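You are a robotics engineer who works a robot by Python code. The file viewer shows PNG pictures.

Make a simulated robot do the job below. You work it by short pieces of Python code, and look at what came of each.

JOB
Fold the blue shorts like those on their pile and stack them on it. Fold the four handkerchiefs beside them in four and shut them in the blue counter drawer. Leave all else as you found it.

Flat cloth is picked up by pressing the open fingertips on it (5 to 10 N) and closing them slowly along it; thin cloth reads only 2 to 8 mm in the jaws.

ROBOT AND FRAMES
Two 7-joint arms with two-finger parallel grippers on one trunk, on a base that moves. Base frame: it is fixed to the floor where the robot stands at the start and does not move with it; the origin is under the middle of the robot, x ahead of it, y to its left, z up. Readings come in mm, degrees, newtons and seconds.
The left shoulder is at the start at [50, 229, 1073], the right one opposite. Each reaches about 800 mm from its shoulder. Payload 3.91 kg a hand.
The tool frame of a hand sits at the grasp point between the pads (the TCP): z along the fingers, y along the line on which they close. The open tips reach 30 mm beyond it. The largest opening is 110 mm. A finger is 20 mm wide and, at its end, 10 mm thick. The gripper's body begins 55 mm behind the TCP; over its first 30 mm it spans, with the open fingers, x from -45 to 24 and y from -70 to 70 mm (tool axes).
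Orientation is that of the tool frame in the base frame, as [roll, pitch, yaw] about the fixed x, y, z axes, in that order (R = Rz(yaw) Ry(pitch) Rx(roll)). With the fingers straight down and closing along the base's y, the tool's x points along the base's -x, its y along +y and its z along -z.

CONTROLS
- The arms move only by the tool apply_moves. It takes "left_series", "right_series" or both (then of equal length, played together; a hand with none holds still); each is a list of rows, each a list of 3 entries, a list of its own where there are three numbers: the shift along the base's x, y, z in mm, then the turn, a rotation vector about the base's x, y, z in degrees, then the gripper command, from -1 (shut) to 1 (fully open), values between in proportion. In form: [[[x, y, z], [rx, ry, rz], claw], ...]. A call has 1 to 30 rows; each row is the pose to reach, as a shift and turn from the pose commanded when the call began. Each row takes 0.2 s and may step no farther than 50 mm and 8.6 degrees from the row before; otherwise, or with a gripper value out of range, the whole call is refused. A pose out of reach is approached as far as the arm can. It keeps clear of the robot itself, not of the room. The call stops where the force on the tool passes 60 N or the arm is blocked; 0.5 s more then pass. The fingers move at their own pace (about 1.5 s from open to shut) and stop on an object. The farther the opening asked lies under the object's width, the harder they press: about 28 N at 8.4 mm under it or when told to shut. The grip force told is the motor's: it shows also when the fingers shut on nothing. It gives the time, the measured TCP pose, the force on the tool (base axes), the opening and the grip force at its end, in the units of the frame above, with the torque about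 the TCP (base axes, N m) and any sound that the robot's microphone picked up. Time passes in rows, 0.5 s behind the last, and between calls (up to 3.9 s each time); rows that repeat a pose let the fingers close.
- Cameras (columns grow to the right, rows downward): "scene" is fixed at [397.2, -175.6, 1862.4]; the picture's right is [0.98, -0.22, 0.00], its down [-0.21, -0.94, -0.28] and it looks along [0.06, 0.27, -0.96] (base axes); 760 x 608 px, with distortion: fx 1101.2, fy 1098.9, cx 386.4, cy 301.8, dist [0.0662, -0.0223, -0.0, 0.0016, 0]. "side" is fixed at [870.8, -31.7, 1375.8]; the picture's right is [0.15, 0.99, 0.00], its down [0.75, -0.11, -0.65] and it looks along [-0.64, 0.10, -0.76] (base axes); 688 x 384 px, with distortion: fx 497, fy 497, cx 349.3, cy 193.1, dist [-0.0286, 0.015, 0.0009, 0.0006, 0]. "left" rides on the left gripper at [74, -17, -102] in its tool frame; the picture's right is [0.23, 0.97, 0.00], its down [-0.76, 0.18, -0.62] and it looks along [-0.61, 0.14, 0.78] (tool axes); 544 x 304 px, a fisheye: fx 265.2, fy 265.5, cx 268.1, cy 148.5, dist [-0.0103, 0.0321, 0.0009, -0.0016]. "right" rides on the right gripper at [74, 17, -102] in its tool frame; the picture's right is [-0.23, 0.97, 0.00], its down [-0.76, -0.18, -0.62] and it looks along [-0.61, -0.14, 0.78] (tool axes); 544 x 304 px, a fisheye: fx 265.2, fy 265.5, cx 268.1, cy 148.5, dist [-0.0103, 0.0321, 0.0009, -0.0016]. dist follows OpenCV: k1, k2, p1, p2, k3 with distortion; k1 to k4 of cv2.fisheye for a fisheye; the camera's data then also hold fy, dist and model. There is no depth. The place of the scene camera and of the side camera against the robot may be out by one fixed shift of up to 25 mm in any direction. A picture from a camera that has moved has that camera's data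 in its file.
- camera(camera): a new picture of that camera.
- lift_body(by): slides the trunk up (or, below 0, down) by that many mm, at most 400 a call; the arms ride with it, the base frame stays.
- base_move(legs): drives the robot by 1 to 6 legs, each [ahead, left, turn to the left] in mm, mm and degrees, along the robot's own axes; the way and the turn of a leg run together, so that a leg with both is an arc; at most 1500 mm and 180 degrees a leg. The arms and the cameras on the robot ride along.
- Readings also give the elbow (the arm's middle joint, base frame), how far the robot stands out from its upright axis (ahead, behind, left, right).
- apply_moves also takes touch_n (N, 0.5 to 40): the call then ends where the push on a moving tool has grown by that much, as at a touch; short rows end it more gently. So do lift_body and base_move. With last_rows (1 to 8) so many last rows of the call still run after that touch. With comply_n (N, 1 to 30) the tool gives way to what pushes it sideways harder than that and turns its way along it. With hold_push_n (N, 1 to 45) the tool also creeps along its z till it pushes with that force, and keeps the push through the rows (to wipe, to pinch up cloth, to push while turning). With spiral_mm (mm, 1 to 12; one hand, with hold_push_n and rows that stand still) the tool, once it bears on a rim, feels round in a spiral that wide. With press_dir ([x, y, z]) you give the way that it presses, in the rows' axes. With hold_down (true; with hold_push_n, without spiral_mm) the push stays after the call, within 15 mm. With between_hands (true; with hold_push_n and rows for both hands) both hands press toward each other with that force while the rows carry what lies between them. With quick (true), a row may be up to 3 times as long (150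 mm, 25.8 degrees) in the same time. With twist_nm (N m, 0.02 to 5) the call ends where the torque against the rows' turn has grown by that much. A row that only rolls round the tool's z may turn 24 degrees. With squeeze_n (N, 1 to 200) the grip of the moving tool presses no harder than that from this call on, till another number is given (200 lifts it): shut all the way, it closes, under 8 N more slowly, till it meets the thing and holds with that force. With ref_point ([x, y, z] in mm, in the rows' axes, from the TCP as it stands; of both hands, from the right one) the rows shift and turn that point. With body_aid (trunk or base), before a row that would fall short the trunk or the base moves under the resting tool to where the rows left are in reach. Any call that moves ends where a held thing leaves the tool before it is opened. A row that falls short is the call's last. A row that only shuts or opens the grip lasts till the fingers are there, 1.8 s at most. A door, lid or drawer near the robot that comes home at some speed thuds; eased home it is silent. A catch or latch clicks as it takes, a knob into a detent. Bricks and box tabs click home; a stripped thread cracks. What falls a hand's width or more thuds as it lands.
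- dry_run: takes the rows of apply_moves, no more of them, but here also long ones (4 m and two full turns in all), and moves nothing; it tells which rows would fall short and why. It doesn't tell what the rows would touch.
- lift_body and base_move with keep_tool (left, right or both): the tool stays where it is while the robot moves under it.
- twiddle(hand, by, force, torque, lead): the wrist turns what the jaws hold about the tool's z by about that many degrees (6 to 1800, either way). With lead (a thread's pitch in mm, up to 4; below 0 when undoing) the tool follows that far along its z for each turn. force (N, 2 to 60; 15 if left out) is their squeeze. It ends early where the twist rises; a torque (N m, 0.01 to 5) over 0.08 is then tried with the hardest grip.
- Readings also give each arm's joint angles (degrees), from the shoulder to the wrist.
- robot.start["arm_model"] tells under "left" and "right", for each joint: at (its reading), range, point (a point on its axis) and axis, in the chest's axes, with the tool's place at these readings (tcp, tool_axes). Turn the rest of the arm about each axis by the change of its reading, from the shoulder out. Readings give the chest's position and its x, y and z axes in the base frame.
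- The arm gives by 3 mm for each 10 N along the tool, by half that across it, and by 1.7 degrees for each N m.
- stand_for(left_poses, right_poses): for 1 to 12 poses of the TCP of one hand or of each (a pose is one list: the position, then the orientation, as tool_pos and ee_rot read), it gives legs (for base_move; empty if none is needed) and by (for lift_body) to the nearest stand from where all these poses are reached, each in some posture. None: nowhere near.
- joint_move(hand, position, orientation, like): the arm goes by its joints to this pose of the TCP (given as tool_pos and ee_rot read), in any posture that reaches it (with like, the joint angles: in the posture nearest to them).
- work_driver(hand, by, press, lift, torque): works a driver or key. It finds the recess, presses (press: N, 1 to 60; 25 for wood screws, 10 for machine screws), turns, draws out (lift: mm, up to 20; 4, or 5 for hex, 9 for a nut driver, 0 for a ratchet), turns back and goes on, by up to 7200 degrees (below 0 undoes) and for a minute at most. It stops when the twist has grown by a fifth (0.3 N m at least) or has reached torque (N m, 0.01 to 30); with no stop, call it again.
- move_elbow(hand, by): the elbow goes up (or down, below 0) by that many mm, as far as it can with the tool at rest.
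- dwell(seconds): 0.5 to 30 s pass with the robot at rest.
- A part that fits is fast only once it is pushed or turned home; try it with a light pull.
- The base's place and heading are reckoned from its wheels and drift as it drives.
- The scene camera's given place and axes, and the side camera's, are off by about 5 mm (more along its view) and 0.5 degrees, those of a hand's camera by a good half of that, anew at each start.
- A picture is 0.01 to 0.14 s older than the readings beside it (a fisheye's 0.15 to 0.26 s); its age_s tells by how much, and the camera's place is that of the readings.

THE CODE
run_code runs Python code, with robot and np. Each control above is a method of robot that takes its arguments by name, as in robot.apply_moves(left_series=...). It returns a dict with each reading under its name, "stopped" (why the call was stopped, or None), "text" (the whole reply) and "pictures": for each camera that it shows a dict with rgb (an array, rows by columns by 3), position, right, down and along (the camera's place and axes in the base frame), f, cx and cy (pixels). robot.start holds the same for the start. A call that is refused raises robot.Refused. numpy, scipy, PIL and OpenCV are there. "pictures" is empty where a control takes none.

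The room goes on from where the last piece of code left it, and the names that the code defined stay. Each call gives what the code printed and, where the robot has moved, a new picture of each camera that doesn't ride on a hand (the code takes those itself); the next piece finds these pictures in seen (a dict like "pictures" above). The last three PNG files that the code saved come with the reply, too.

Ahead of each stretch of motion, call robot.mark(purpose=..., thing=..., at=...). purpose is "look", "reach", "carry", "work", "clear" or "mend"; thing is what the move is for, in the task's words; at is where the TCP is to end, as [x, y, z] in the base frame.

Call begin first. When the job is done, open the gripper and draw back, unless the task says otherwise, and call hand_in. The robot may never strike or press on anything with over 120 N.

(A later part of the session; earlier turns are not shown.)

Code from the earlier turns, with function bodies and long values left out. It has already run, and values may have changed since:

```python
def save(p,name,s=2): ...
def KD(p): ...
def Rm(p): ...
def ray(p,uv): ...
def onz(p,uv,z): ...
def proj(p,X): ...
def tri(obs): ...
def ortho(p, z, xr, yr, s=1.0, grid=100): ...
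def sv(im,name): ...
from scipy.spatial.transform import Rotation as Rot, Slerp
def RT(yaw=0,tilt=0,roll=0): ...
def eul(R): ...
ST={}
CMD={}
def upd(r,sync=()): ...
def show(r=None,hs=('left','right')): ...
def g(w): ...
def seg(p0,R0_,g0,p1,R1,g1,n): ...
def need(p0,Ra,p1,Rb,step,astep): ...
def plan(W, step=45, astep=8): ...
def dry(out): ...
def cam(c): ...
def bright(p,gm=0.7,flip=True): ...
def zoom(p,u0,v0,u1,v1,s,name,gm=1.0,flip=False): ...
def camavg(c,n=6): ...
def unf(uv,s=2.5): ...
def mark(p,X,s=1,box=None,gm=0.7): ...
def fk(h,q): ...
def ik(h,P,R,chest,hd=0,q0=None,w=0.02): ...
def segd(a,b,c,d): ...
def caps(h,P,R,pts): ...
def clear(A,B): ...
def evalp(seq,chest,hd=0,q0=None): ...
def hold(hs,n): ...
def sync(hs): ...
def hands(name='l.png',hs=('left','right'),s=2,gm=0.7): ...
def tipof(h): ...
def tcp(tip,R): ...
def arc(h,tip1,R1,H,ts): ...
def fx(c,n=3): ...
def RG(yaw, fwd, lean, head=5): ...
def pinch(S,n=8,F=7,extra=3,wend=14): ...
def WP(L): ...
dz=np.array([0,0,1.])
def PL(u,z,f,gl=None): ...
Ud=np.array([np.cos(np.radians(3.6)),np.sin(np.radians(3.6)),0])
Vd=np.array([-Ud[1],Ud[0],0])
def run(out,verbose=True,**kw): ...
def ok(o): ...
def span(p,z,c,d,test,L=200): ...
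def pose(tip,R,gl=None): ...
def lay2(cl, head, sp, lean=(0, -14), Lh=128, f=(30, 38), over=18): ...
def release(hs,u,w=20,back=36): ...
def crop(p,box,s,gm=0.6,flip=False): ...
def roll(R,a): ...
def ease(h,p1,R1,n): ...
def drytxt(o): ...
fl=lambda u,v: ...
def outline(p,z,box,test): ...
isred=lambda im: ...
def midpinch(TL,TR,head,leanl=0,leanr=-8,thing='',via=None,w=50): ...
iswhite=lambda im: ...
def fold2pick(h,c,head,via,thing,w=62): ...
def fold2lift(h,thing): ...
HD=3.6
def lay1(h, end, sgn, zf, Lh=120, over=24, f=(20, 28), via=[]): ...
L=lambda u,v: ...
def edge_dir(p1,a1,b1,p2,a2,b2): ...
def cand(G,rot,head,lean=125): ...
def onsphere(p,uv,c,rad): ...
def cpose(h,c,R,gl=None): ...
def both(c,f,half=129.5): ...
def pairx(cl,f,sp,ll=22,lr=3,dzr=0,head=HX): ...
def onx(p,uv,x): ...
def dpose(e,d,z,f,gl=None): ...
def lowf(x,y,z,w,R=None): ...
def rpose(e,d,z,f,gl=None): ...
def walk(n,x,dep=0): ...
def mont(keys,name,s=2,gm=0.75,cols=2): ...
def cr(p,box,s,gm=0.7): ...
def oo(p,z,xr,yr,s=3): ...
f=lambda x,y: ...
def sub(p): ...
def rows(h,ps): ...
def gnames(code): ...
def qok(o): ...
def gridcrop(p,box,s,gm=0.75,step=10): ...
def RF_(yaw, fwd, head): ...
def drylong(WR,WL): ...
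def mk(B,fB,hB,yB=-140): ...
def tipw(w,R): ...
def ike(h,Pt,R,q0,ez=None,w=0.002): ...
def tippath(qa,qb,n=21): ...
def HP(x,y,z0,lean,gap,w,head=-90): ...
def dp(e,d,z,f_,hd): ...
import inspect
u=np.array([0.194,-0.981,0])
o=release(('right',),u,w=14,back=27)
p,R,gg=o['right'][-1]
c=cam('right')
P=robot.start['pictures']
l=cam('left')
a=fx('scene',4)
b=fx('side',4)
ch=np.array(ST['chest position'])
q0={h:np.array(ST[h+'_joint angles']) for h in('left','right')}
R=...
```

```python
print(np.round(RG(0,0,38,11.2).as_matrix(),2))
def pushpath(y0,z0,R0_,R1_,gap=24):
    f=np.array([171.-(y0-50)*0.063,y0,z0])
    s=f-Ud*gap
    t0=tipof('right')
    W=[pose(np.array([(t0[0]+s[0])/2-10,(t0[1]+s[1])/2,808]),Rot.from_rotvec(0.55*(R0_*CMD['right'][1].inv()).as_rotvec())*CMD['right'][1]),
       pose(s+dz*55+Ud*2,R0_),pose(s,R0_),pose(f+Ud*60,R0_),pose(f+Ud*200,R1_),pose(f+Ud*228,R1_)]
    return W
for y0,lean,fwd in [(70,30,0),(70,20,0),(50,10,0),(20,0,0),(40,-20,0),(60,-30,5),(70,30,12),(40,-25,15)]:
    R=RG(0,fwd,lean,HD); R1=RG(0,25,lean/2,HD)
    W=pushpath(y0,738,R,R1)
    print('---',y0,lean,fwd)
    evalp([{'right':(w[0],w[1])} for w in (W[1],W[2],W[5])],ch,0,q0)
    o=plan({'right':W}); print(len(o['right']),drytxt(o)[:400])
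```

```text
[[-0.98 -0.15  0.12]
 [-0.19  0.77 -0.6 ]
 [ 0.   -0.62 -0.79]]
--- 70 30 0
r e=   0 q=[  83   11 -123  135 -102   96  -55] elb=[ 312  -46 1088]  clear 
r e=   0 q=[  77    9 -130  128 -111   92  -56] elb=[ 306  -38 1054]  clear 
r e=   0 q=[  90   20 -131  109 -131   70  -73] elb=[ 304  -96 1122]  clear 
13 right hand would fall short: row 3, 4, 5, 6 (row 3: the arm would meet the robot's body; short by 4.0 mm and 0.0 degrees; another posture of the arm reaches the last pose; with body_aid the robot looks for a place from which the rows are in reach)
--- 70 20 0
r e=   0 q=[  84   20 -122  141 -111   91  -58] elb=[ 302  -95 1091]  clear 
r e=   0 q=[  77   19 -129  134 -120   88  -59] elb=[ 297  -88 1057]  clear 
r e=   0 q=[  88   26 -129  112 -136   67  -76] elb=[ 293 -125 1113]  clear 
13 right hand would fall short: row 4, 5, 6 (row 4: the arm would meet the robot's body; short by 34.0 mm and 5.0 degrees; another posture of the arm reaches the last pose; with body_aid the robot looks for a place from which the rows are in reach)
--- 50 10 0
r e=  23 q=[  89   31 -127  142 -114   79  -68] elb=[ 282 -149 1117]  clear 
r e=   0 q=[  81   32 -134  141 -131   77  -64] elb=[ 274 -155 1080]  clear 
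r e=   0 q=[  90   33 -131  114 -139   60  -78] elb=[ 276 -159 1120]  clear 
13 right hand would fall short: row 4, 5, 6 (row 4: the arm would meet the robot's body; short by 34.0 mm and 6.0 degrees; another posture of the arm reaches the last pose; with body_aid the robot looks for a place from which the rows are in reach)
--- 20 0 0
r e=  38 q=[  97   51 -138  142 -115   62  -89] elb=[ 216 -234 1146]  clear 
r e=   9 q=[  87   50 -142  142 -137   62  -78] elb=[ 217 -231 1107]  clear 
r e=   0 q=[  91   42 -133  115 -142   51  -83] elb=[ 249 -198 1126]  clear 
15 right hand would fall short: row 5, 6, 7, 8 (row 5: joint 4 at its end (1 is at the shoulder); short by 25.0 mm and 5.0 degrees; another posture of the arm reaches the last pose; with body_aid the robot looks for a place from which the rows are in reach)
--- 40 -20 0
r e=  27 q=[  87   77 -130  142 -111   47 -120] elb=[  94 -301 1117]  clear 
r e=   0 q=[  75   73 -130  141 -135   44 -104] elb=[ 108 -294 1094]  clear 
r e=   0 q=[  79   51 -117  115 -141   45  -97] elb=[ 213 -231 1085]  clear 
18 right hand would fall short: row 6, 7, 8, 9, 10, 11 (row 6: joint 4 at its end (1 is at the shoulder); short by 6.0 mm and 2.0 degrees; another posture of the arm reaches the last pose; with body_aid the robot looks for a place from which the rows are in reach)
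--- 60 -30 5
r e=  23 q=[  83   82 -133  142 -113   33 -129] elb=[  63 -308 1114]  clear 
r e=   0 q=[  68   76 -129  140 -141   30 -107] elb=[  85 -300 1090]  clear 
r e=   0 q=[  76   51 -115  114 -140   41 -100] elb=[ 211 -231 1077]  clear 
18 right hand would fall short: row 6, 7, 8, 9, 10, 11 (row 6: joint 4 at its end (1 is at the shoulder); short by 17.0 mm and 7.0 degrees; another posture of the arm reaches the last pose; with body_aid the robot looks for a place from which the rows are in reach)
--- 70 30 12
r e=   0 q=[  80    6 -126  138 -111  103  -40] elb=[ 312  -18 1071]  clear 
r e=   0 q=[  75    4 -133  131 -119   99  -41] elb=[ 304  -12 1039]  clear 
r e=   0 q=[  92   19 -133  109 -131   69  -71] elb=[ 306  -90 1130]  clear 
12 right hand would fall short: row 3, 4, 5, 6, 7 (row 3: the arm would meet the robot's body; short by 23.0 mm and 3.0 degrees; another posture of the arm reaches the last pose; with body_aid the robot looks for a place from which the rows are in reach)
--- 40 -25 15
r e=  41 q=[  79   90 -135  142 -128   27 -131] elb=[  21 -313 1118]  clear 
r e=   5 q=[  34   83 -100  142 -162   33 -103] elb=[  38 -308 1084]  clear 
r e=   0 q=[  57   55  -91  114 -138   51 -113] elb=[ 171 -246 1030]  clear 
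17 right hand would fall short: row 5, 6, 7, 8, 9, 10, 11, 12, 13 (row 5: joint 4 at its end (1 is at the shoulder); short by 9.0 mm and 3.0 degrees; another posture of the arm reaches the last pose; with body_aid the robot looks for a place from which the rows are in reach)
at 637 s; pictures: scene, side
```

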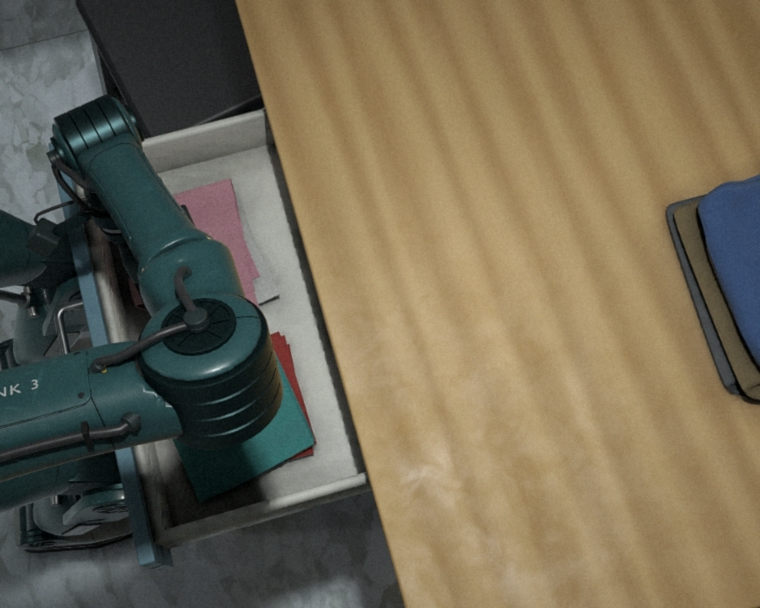

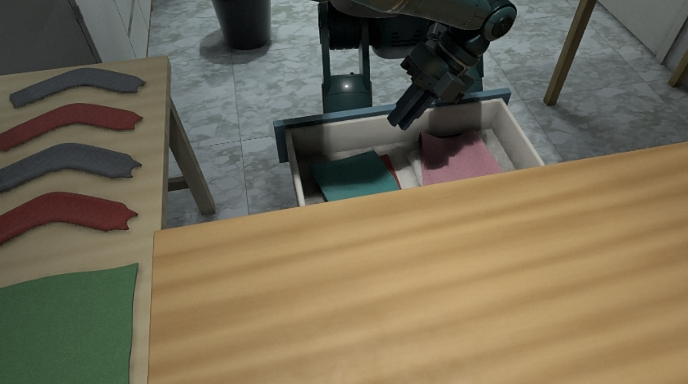

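```python
for y0,lean,fwd,z0 in [(75,30,-10,738),(75,35,-15,738),(75,35,-20,738),(120,30,-15,742),(150,20,-15,742),(150,10,-20,742),(75,40,-8,738)]:
    R=RG(0,fwd,lean,HD); R1=RG(0,25,lean/2,HD)
    W=pushpath(y0,z0,R,R1,gap=30)
    W[3]=pose(np.array([171.-(y0-50)*0.063,y0,z0])+Ud*20,R)
    print('---',y0,lean,fwd)
    evalp([{'right':(w[0],w[1])} for w in (W[1],W[2],W[5])],ch,0,q0)
    o=plan({'right':W}); print(len(o['right']),drytxt(o)[:200])
for uv in [(240,47),(550,103)]: print(np.round(onz(b,uv,0)))
```

```text
--- 75 30 -10
r e=   0 q=[  83   13 -121  131  -95   93  -65] elb=[ 311  -56 1089]  clear 
r e=   0 q=[  77   11 -127  124 -102   89  -67] elb=[ 305  -47 1055]  clear 
r e=   0 q=[  89   21 -129  109 -132   72  -74] elb=[ 304  -97 1115]  clear 
14 right hand would fall short: row 4, 5, 6 (row 4: the arm would meet the robot's body; short by 17.0 mm and 2.0 degrees; another posture of the arm reaches the last pose; with body_aid the robot looks 
--- 75 35 -15
r e=   0 q=[  83   10 -121  125  -89   95  -70] elb=[ 312  -41 1085]  clear 
r e=   0 q=[  77    8 -127  118  -96   91  -72] elb=[ 306  -32 1051]  clear 
r e=   0 q=[  89   19 -130  108 -130   74  -73] elb=[ 307  -87 1114]  clear 
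15 right hand would fall short: row 5, 6 (row 5: the arm would meet the robot's body; short by 22.0 mm and 0.0 degrees; another posture of the arm reaches the last pose; with body_aid the robot looks for
--- 75 35 -20
r e=   0 q=[  82   11 -121  123  -86   95  -76] elb=[ 311  -47 1082]  clear 
r e=   0 q=[  76    9 -126  116  -92   91  -78] elb=[ 305  -38 1049]  clear 
r e=   0 q=[  87   19 -128  108 -131   75  -74] elb=[ 305  -91 1109]  clear 
16 every row is in reach
--- 120 30 -15
r e=   0 q=[  82    6 -117  122  -87   94  -69] elb=[ 314  -19 1081]  clear 
r e=   0 q=[  76    5 -123  116  -94   90  -71] elb=[ 307  -12 1049]  clear 
r e=   0 q=[  88   13 -127  105 -128   75  -73] elb=[ 313  -59 1110]  clear 
15 right hand would fall short: row 5, 6 (row 5: the arm would meet the robot's body; short by 26.0 mm and 0.0 degrees; another posture of the arm reaches the last pose; with body_aid the robot looks for
--- 150 20 -15
r e=   0 q=[  81    9 -113  124  -90   88  -70] elb=[ 312  -34 1078]  clear 
r e=   0 q=[  75    8 -119  118  -97   84  -72] elb=[ 305  -27 1047]  clear 
r e=   0 q=[  86   13 -123  105 -130   73  -73] elb=[ 312  -57 1100]  clear 
15 right hand would fall short: row 6 (row 6: the arm would meet the robot's body; short by 7.0 mm and 0.0 degrees; another posture of the arm reaches the last pose; with body_aid the robot looks for a p
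--- 150 10 -20
r e=   0 q=[  80   19 -111  127  -90   81  -77] elb=[ 302  -85 1075]  clear 
r e=   0 q=[  74   17 -117  121  -98   77  -79] elb=[ 296  -79 1045]  clear 
r e=   0 q=[  82   19 -120  108 -135   71  -77] elb=[ 304  -86 1086]  clear 
17 every row is in reach
--- 75 40 -8
r e=   0 q=[  82    4 -124  125  -90   98  -61] elb=[ 314   -9 1081]  clear 
r e=   0 q=[  76    2 -130  118  -97   95  -63] elb=[ 306   -1 1048]  clear 
r e=   0 q=[  90   15 -132  106 -127   74  -71] elb=[ 312  -68 1123]  clear 
14 right hand would fall short: row 4, 5, 6 (row 4: the arm would meet the robot's body; short by 27.0 mm and 2.0 degrees; another posture of the arm reaches the last pose; with body_aid the robot looks 
[[-1266.  -247.     0.]]
[[-644. 1059.    0.]]
at 637 s; pictures: scene, side
```

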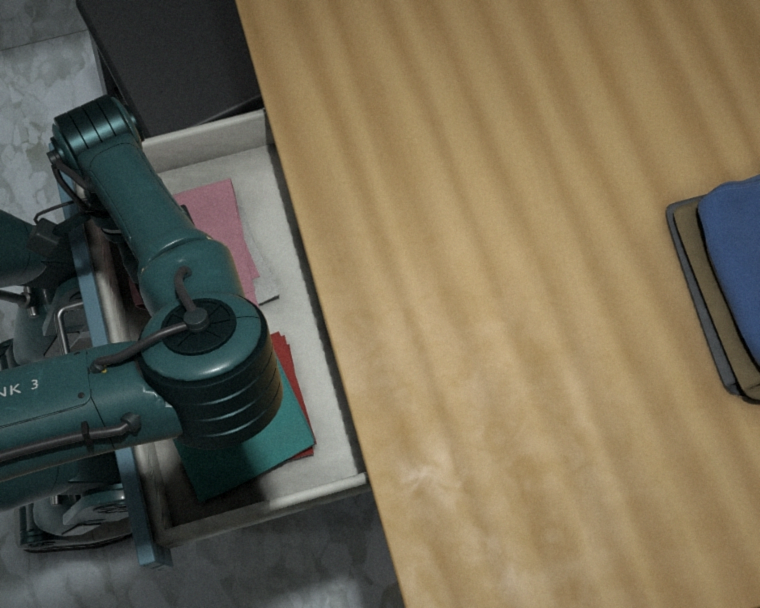

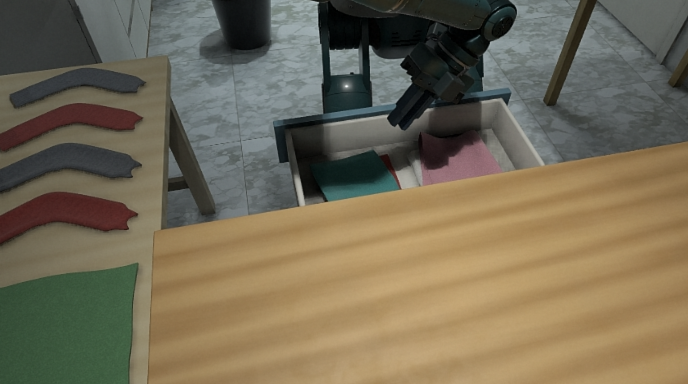

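```python
Rp=RG(0,25,10,HD)
f0=np.array([164.,155,741])
evalp([{'right':(tcp(t,Rp),Rp)} for t in (f0-Ud*25,f0+Ud*235)],ch-np.array([150,0,0]),0,q0)
robot.mark(purpose='reach',thing='blue counter drawer',at=[120.,151.,836.])
r=robot.base_move(legs=[[-150,0,0]])
upd(r); 
for h in('left','right'):
    e=r[h+'_ee_rot']; CMD[h]=(CMD[h][0]+np.array(r['robot x, y, heading'][:2]+[0] if isinstance(r['robot x, y, heading'],list) else list(r['robot x, y, heading'][:2])+[0])-np.array([-40.8,226.6,0]),CMD[h][1])
show(r,('left','right')); print(r['robot x, y, heading'],r['chest position'],r['stopped'],{h:np.round(CMD[h][0],1) for h in CMD})
c=cam('right'); sv(c['rgb'],'c.png')
```

```text
r e=   0 q=[  81   13 -125  122 -138   85  -58] elb=[ 158  -57 1074]  clear 
r e=   0 q=[  80    7 -114   68 -120   62 -105] elb=[ 162  -24 1074]  clear 
left pos [334.0, 534.0, 1017.9] rot [169.9, 0.0, 54.8] F [-0.7, -0.6, 0.4] w 31.1 gf 0.0 elb [45.0, 697.0, 1196.9]
right pos [118.5, 151.2, 836.2] rot [-141.8, 0.0, -168.0] F [-1.2, 0.1, 1.0] w 14.3 gf 0.0 elb [169.0, 9.1, 1124.0]
  > stops so far: 1
[-192.8, 228.4, 0.2] [-193.6, 227.0, 1134.3] None {'left': array([ 333.7,  534.8, 1019.5]), 'right': array([117.8, 152.9, 838. ])}
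at 638 s; pictures: scene, side, c.png
```

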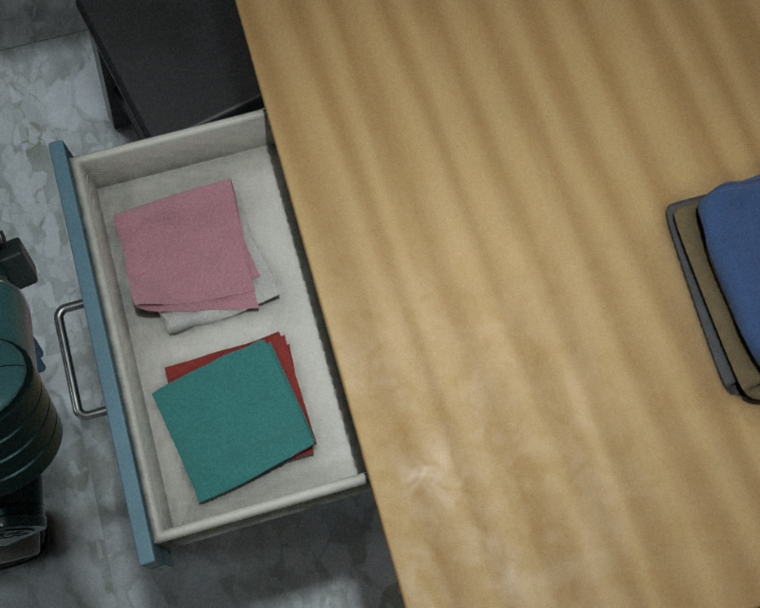

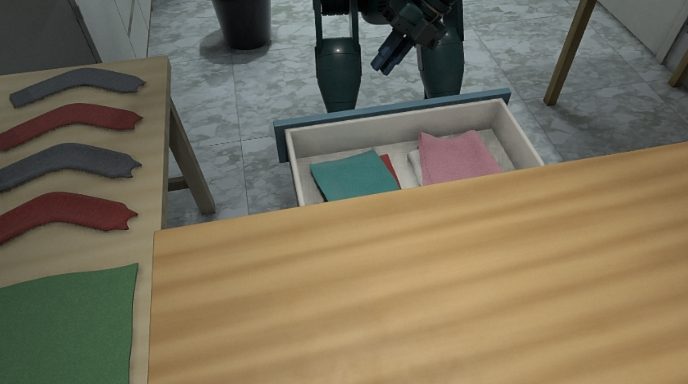

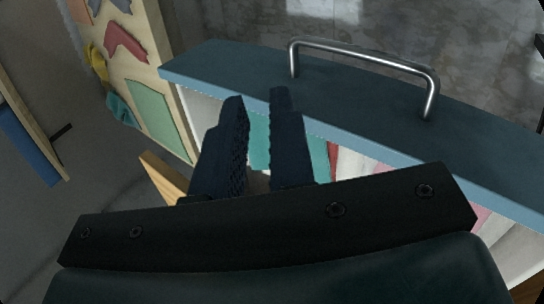

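```python
a=fx('scene',6); b=fx('side',6); c=camavg('right',3)
sv(ortho(a,700,(110,420),(-70,390),2.6,50),'a.png')
sv(cr(b,(280,110,540,220),5,0.8),'b.png')
print('handle ends',np.round(onz(a,(58,310),713)),np.round(onz(a,(78,415),713)))
print('tri handle L',tri([(a,(58,310)),(c,(434,78))]),'R',tri([(a,(78,415)),(c,(293,42))]))
print('front corner R top',tri([(a,(140,567)),(c,(159,70)),(b,(274,121))]))
```

```text
handle ends [[126. 215. 713.]] [[130.  97. 713.]]
tri handle L (array([124.2, 214.4, 708.4]), [1.8, 1.8]) R (array([128.4,  92.8, 719.5]), [4.4, 4.4])
front corner R top (array([176.6, -74.4, 765.7]), [2.6, 6.6, 4.6])
at 638 s; pictures: a.png, b.png
```

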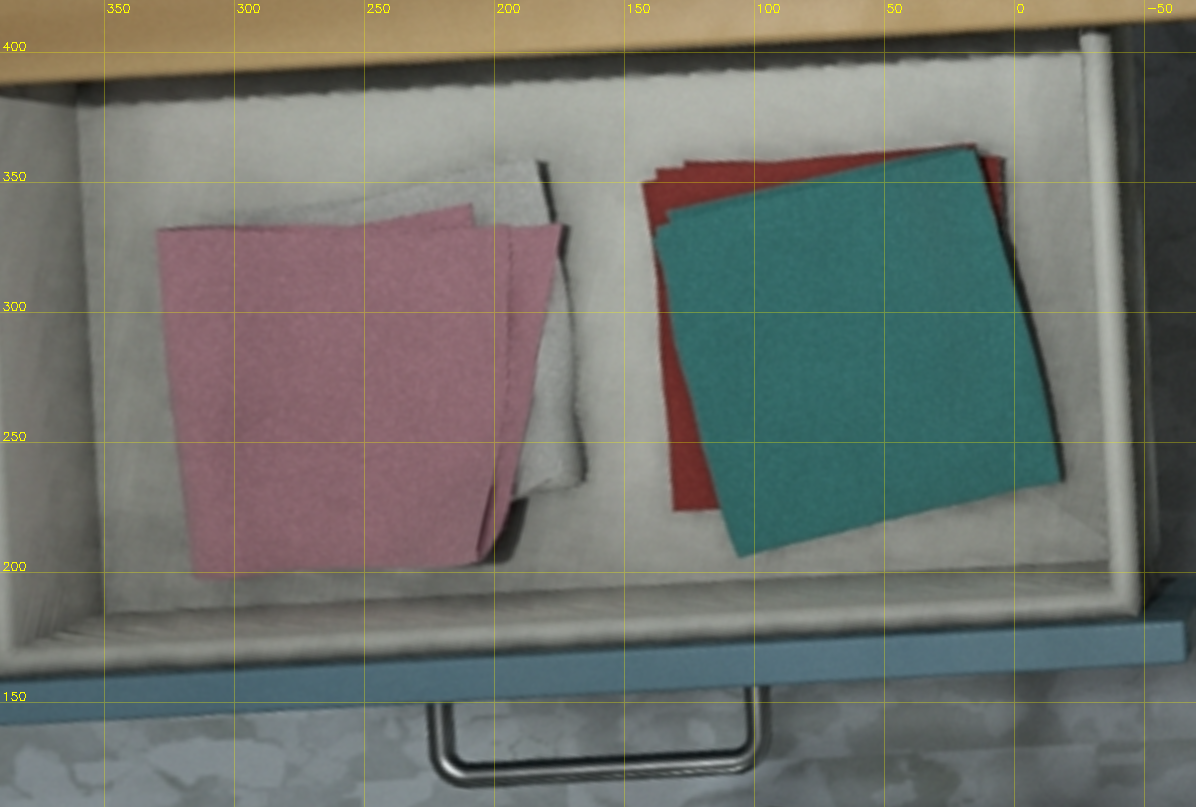

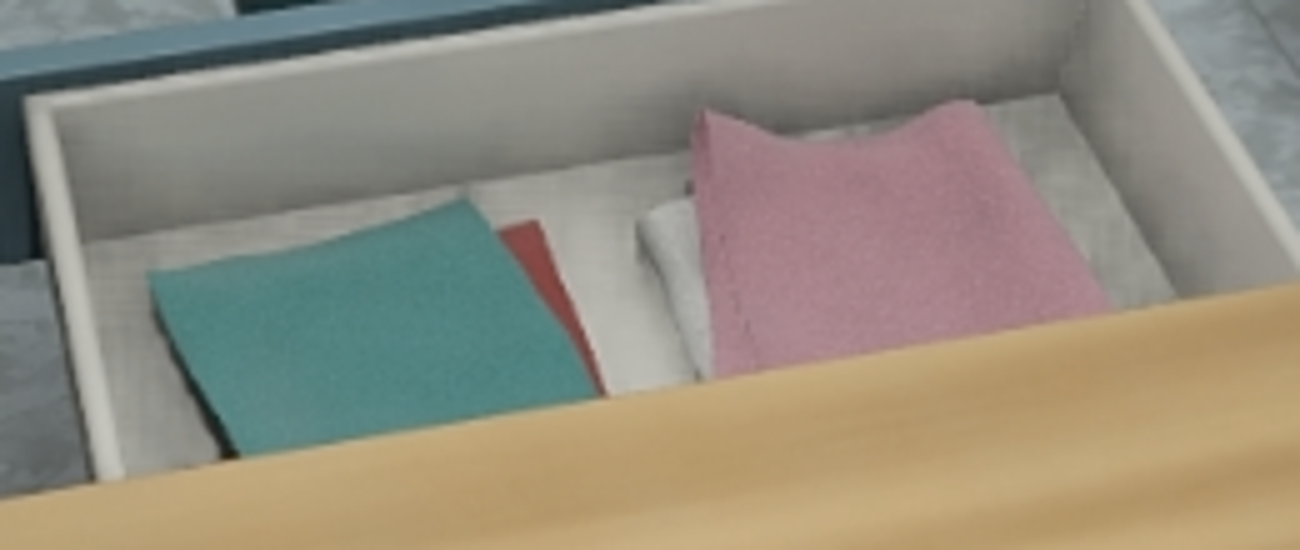

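```python
sv(gridcrop(a,(105,170,295,345),5),'a.png'); sv(gridcrop(b,(400,120,510,195),9),'b.png')
print('pink near right',tri([(a,(134,304)),(b,(421.3,131.8))]))
print('pink near left',tri([(a,(115,216)),(b,(473,130))]))
print('teal near left',tri([(a,(153,394)),(b,(373.5,150))]))
print('teal near right',tri([(a,(200,502)),(b,(310,164.5))]))
print('red near left',tri([(a,(165,368)),(b,(387.5,154))]))
```

```text
pink near right (array([207.9, 198.9, 726.2]), [0.1, 0.1])
pink near left (array([201.1, 306.6, 710.6]), [1.7, 1.7])
teal near left (array([205.4, 108.6, 688.7]), [0.9, 0.9])
teal near right (array([235.9, -16.4, 699.6]), [1.2, 1.2])
red near left (array([223.1, 132.6, 692. ]), [0.4, 0.4])
at 638 s; pictures: a.png, b.png
```

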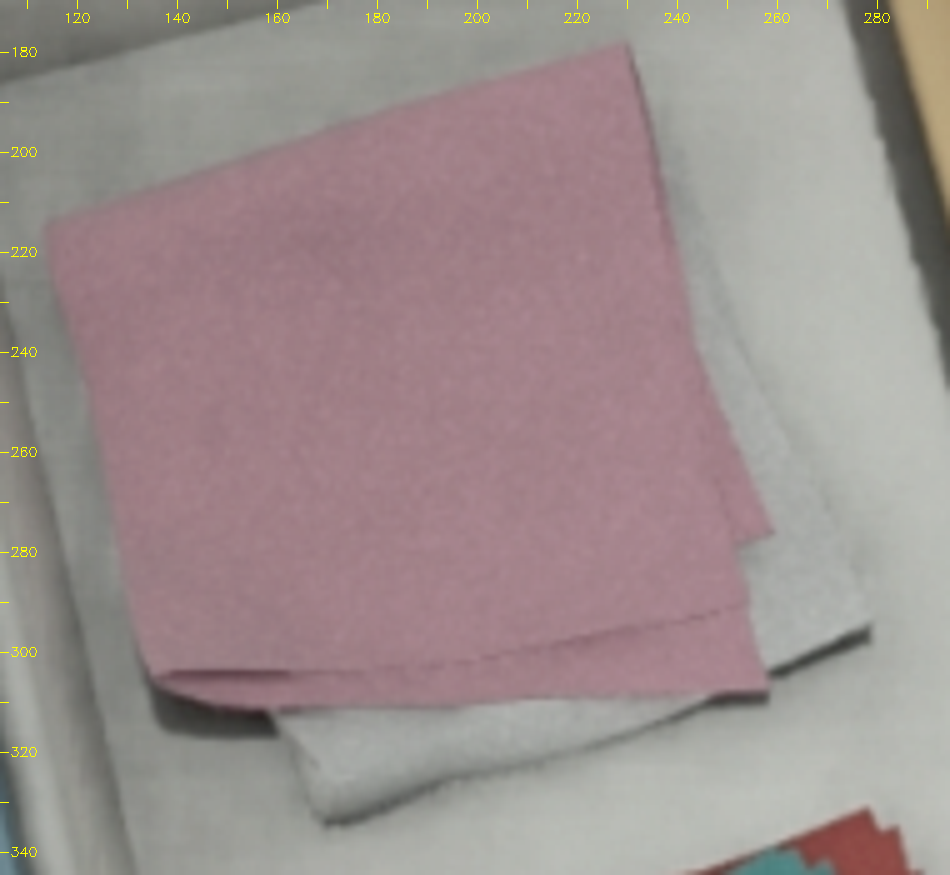

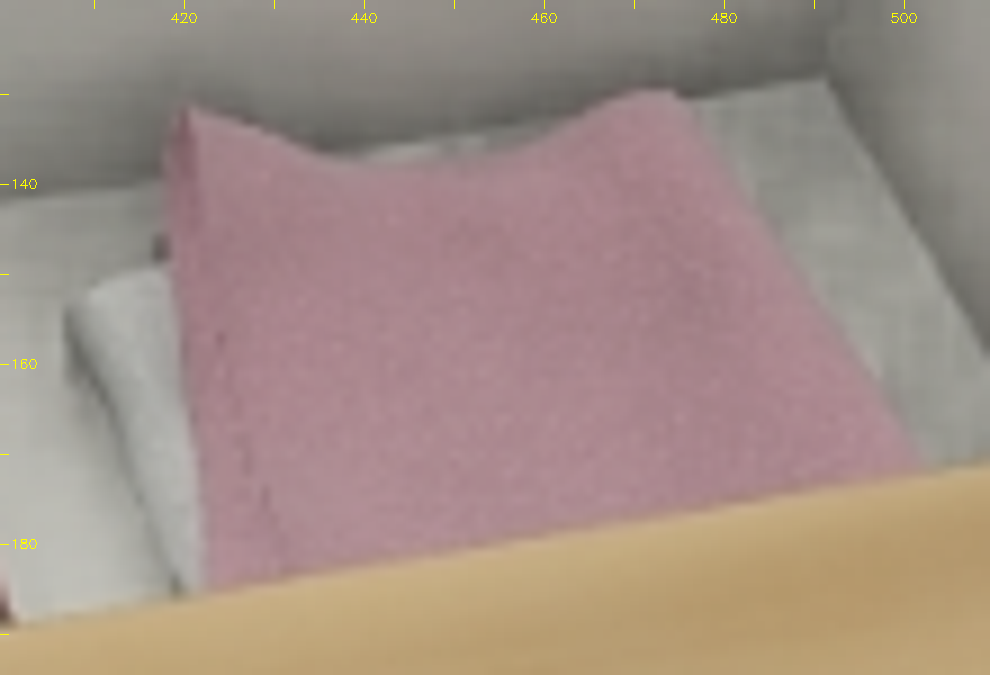

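```python
for h in('left','right'):
    CMD[h]=(np.array(ST[h+'_tool_pos'])+dz*2.3,CMD[h][1])
Rq=RG(0,0,12,HD)
o=plan({'right':[pose(np.array([190,190,800.]),RG(0,0,20,HD+2)),pose(np.array([217,214,758.]),Rq)]},step=40)
print(len(o['right']),ok(o))
robot.mark(purpose='reach',thing='pink handkerchief',at=list(map(float,o['right'][-1][0])))
r=run(o)
c=camavg('right',4); sv(cr(c,(130,0,450,200),4,0.7),'c.png')
b=fx('side',4); sv(cr(b,(370,60,530,200),6,0.8),'b.png')
```

```text
5 True
right pos [218.0, 220.6, 784.6] rot [-167.6, 0.0, -175.6] F [-0.3, 0.0, 0.4] w 14.3 gf 0.1 elb [165.1, -12.0, 1085.0]
  > right joints allow a turn about the tool's z of: [290.0, -70.0]
  > stops so far: 1
at 640 s; pictures: scene, side, c.png, b.png
```

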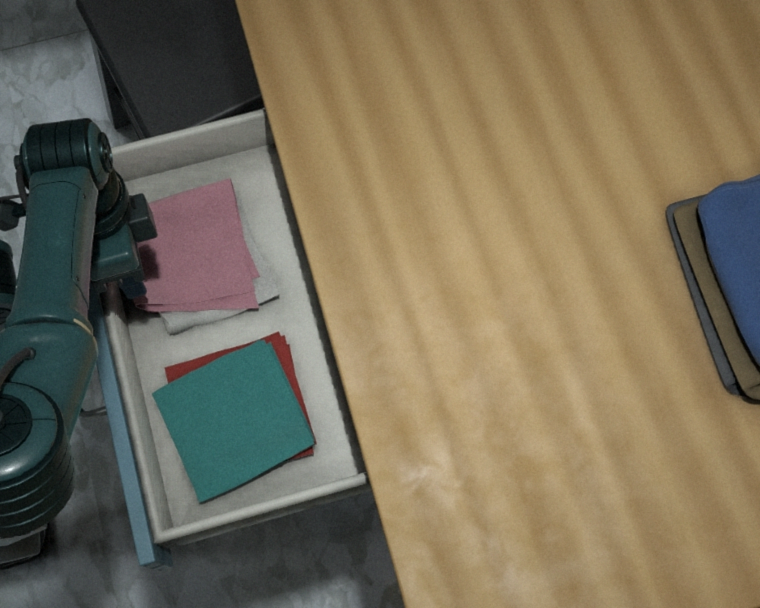

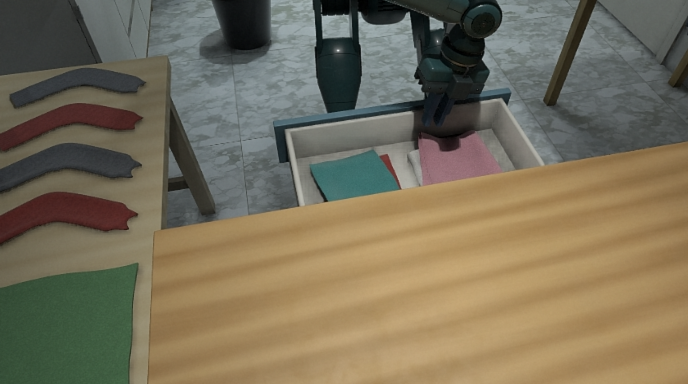

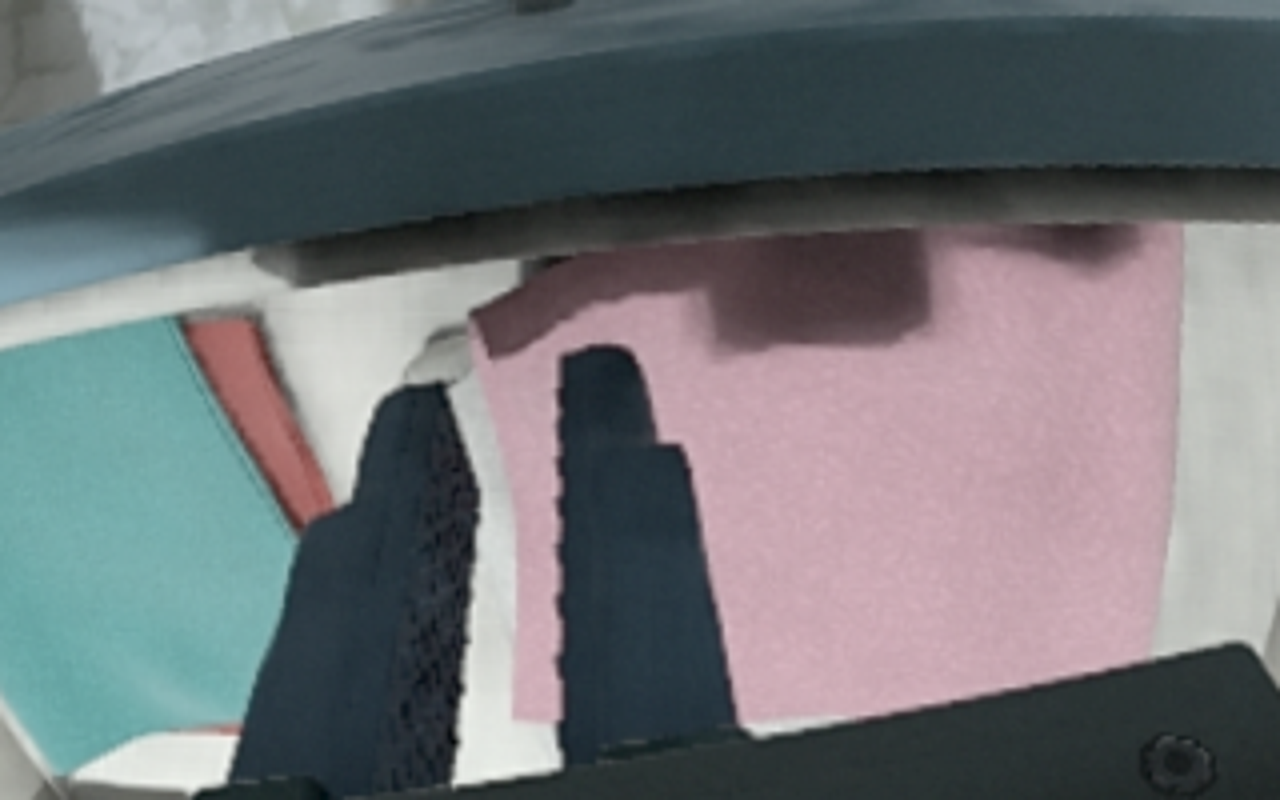

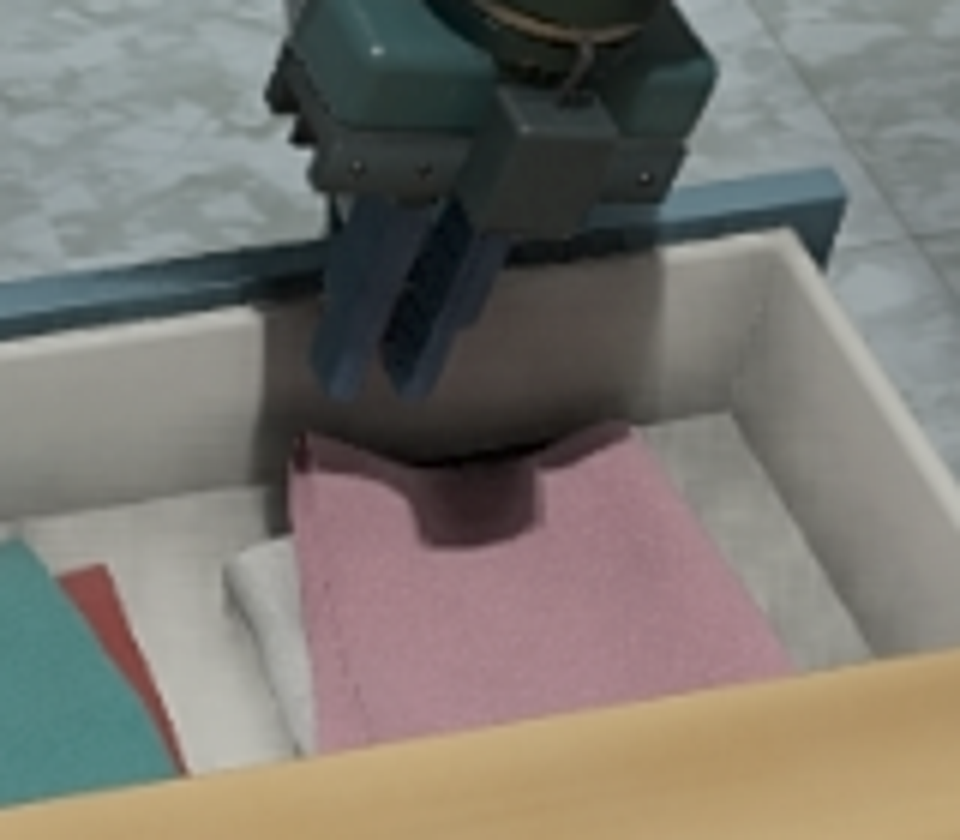

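```python
print(tri([(a,(134,304)),(c,(247.5,78))]))
Rq2=RG(0,0,6,HD)
o=plan({'right':[pose(np.array([215,213,732.]),Rq2),pose(np.array([213,213,693.]),Rq2)]},step=[26,10])
print(len(o['right']),ok(o))
robot.mark(purpose='work',thing='pink handkerchief',at=list(map(float,o['right'][-1][0])))
r=run(o,touch_n=4)
print(r['stopped'],np.round(tipof('right')))
c=camavg('right',4); sv(cr(c,(130,0,450,200),4,0.7),'c.png')
b=fx('side',4); sv(cr(b,(370,80,530,200),6,0.8),'b.png')
```

```text
(array([209.2, 196.9, 733. ]), [0.2, 0.2])
5 True
STOPPED stopped in row 5 (right hand): the force on the tool changed by as much as was asked; the commanded pose now lies on the row's line, as far along as the tool got
right pos [214.7, 216.6, 724.8] rot [-173.8, 0.5, -175.7] F [-0.3, -0.4, 1.9] w 14.0 gf 0.1 elb [157.1, -26.0, 1048.8]
  > right joints allow a turn about the tool's z of: [300.0, -70.0]
  > stops so far: 1
  > stopped in row 5 (right hand): the force on the tool changed by as much as was asked; the commanded pose now lies on the row's line, as far along as the tool got
stopped in row 5 (right hand): the force on the tool changed by as much as was asked; the commanded pose now lies on the row's line, as far along as the tool got [215. 213. 695.]
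at 643 s; pictures: scene, side, c.png, b.png
```

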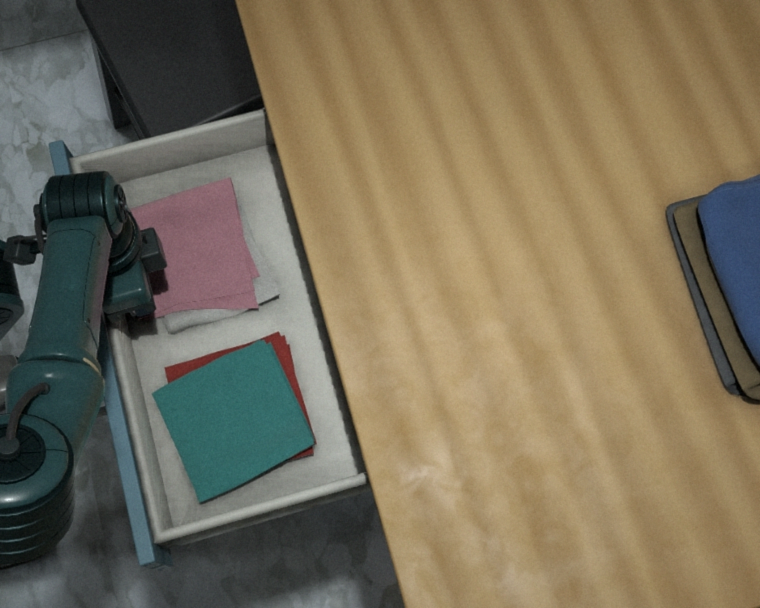

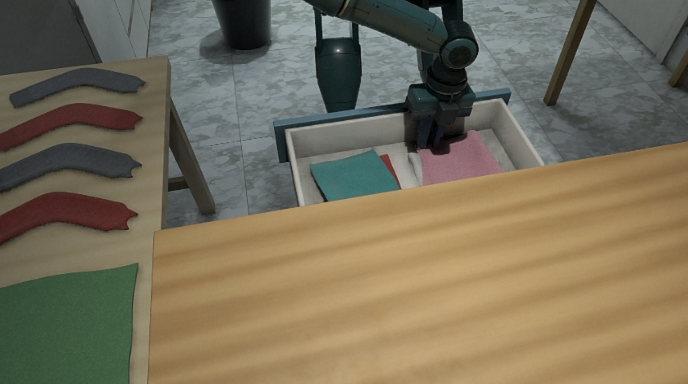

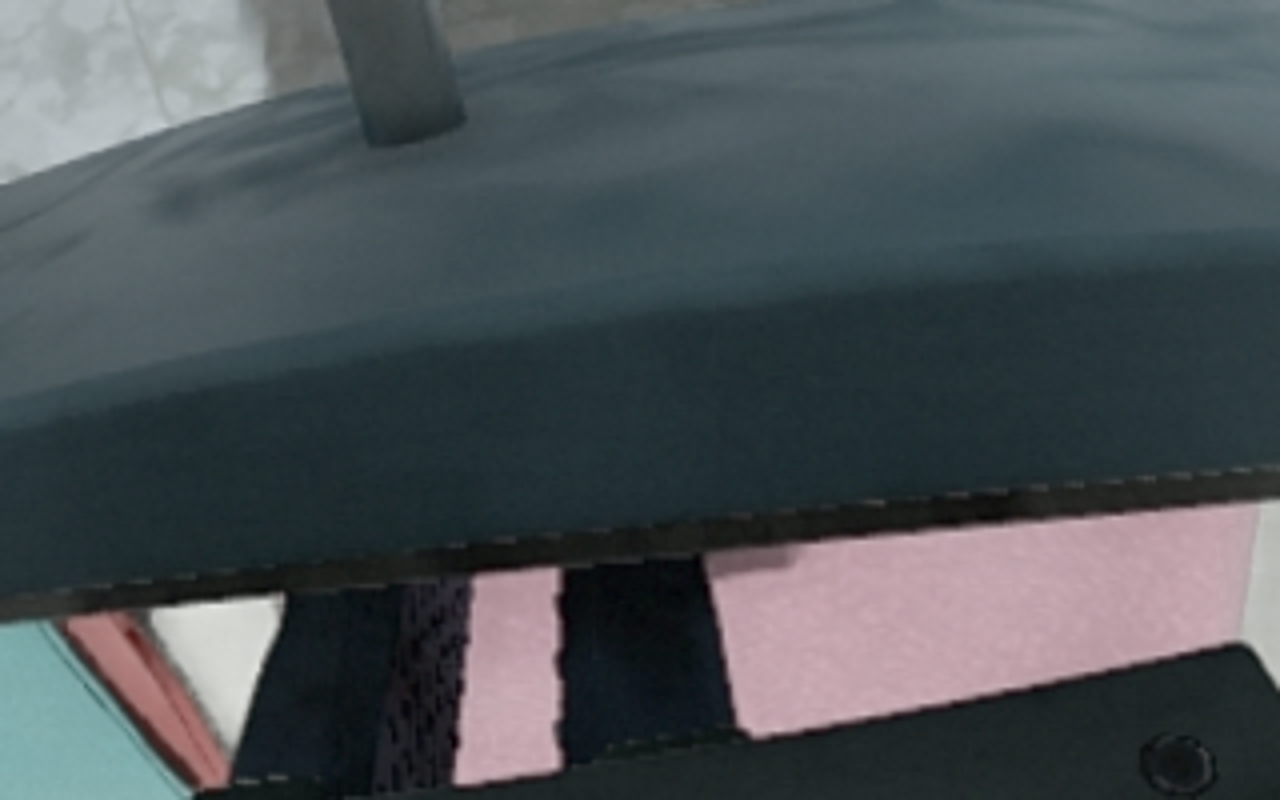

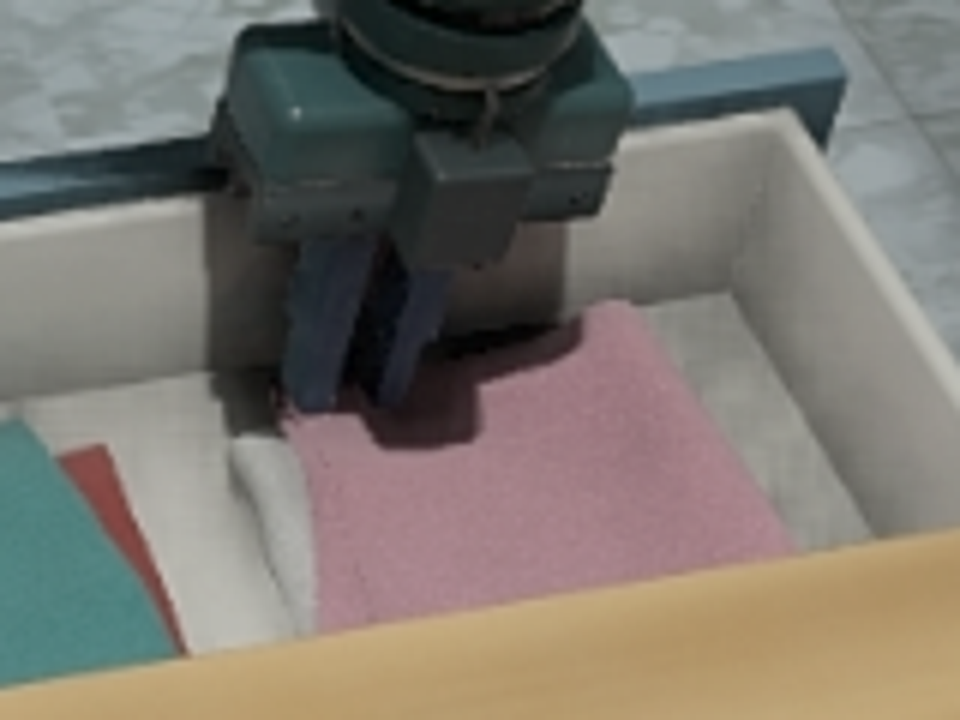

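```python
Rp=RG(0,25,8,HD)
o=plan({'right':[pose(np.array([215,212,720.]),Rq2),pose(np.array([210,203,785.]),RG(0,4,6,HD)),pose(np.array([168,180,797.]),RG(0,12,7,HD)),pose(np.array([138,162,778.]),RG(0,20,8,HD)),pose(np.array([141,156,745.]),Rp)]},step=42,astep=8.4)
print(len(o['right']),ok(o))
robot.mark(purpose='reach',thing='blue counter drawer',at=list(map(float,o['right'][-1][0])))
r=run(o)
a=fx('scene',6); b=fx('side',6); c=camavg('right',3)
sv(gridcrop(a,(105,170,295,345),5),'a.png'); sv(gridcrop(b,(400,110,510,195),9),'b.png'); sv(cr(c,(0,0,544,304),2,0.8),'c.png')
```

```text
8 True
right pos [129.0, 159.4, 771.5] rot [-172.1, 24.9, -176.3] F [-0.6, -0.2, -0.5] w 14.3 gf 0.1 elb [157.1, -66.0, 1076.1]
  > right joints allow a turn about the tool's z of: [260.0, -140.0]
  > stops so far: 1
at 646 s; pictures: scene, side, a.png, b.png, c.png
```

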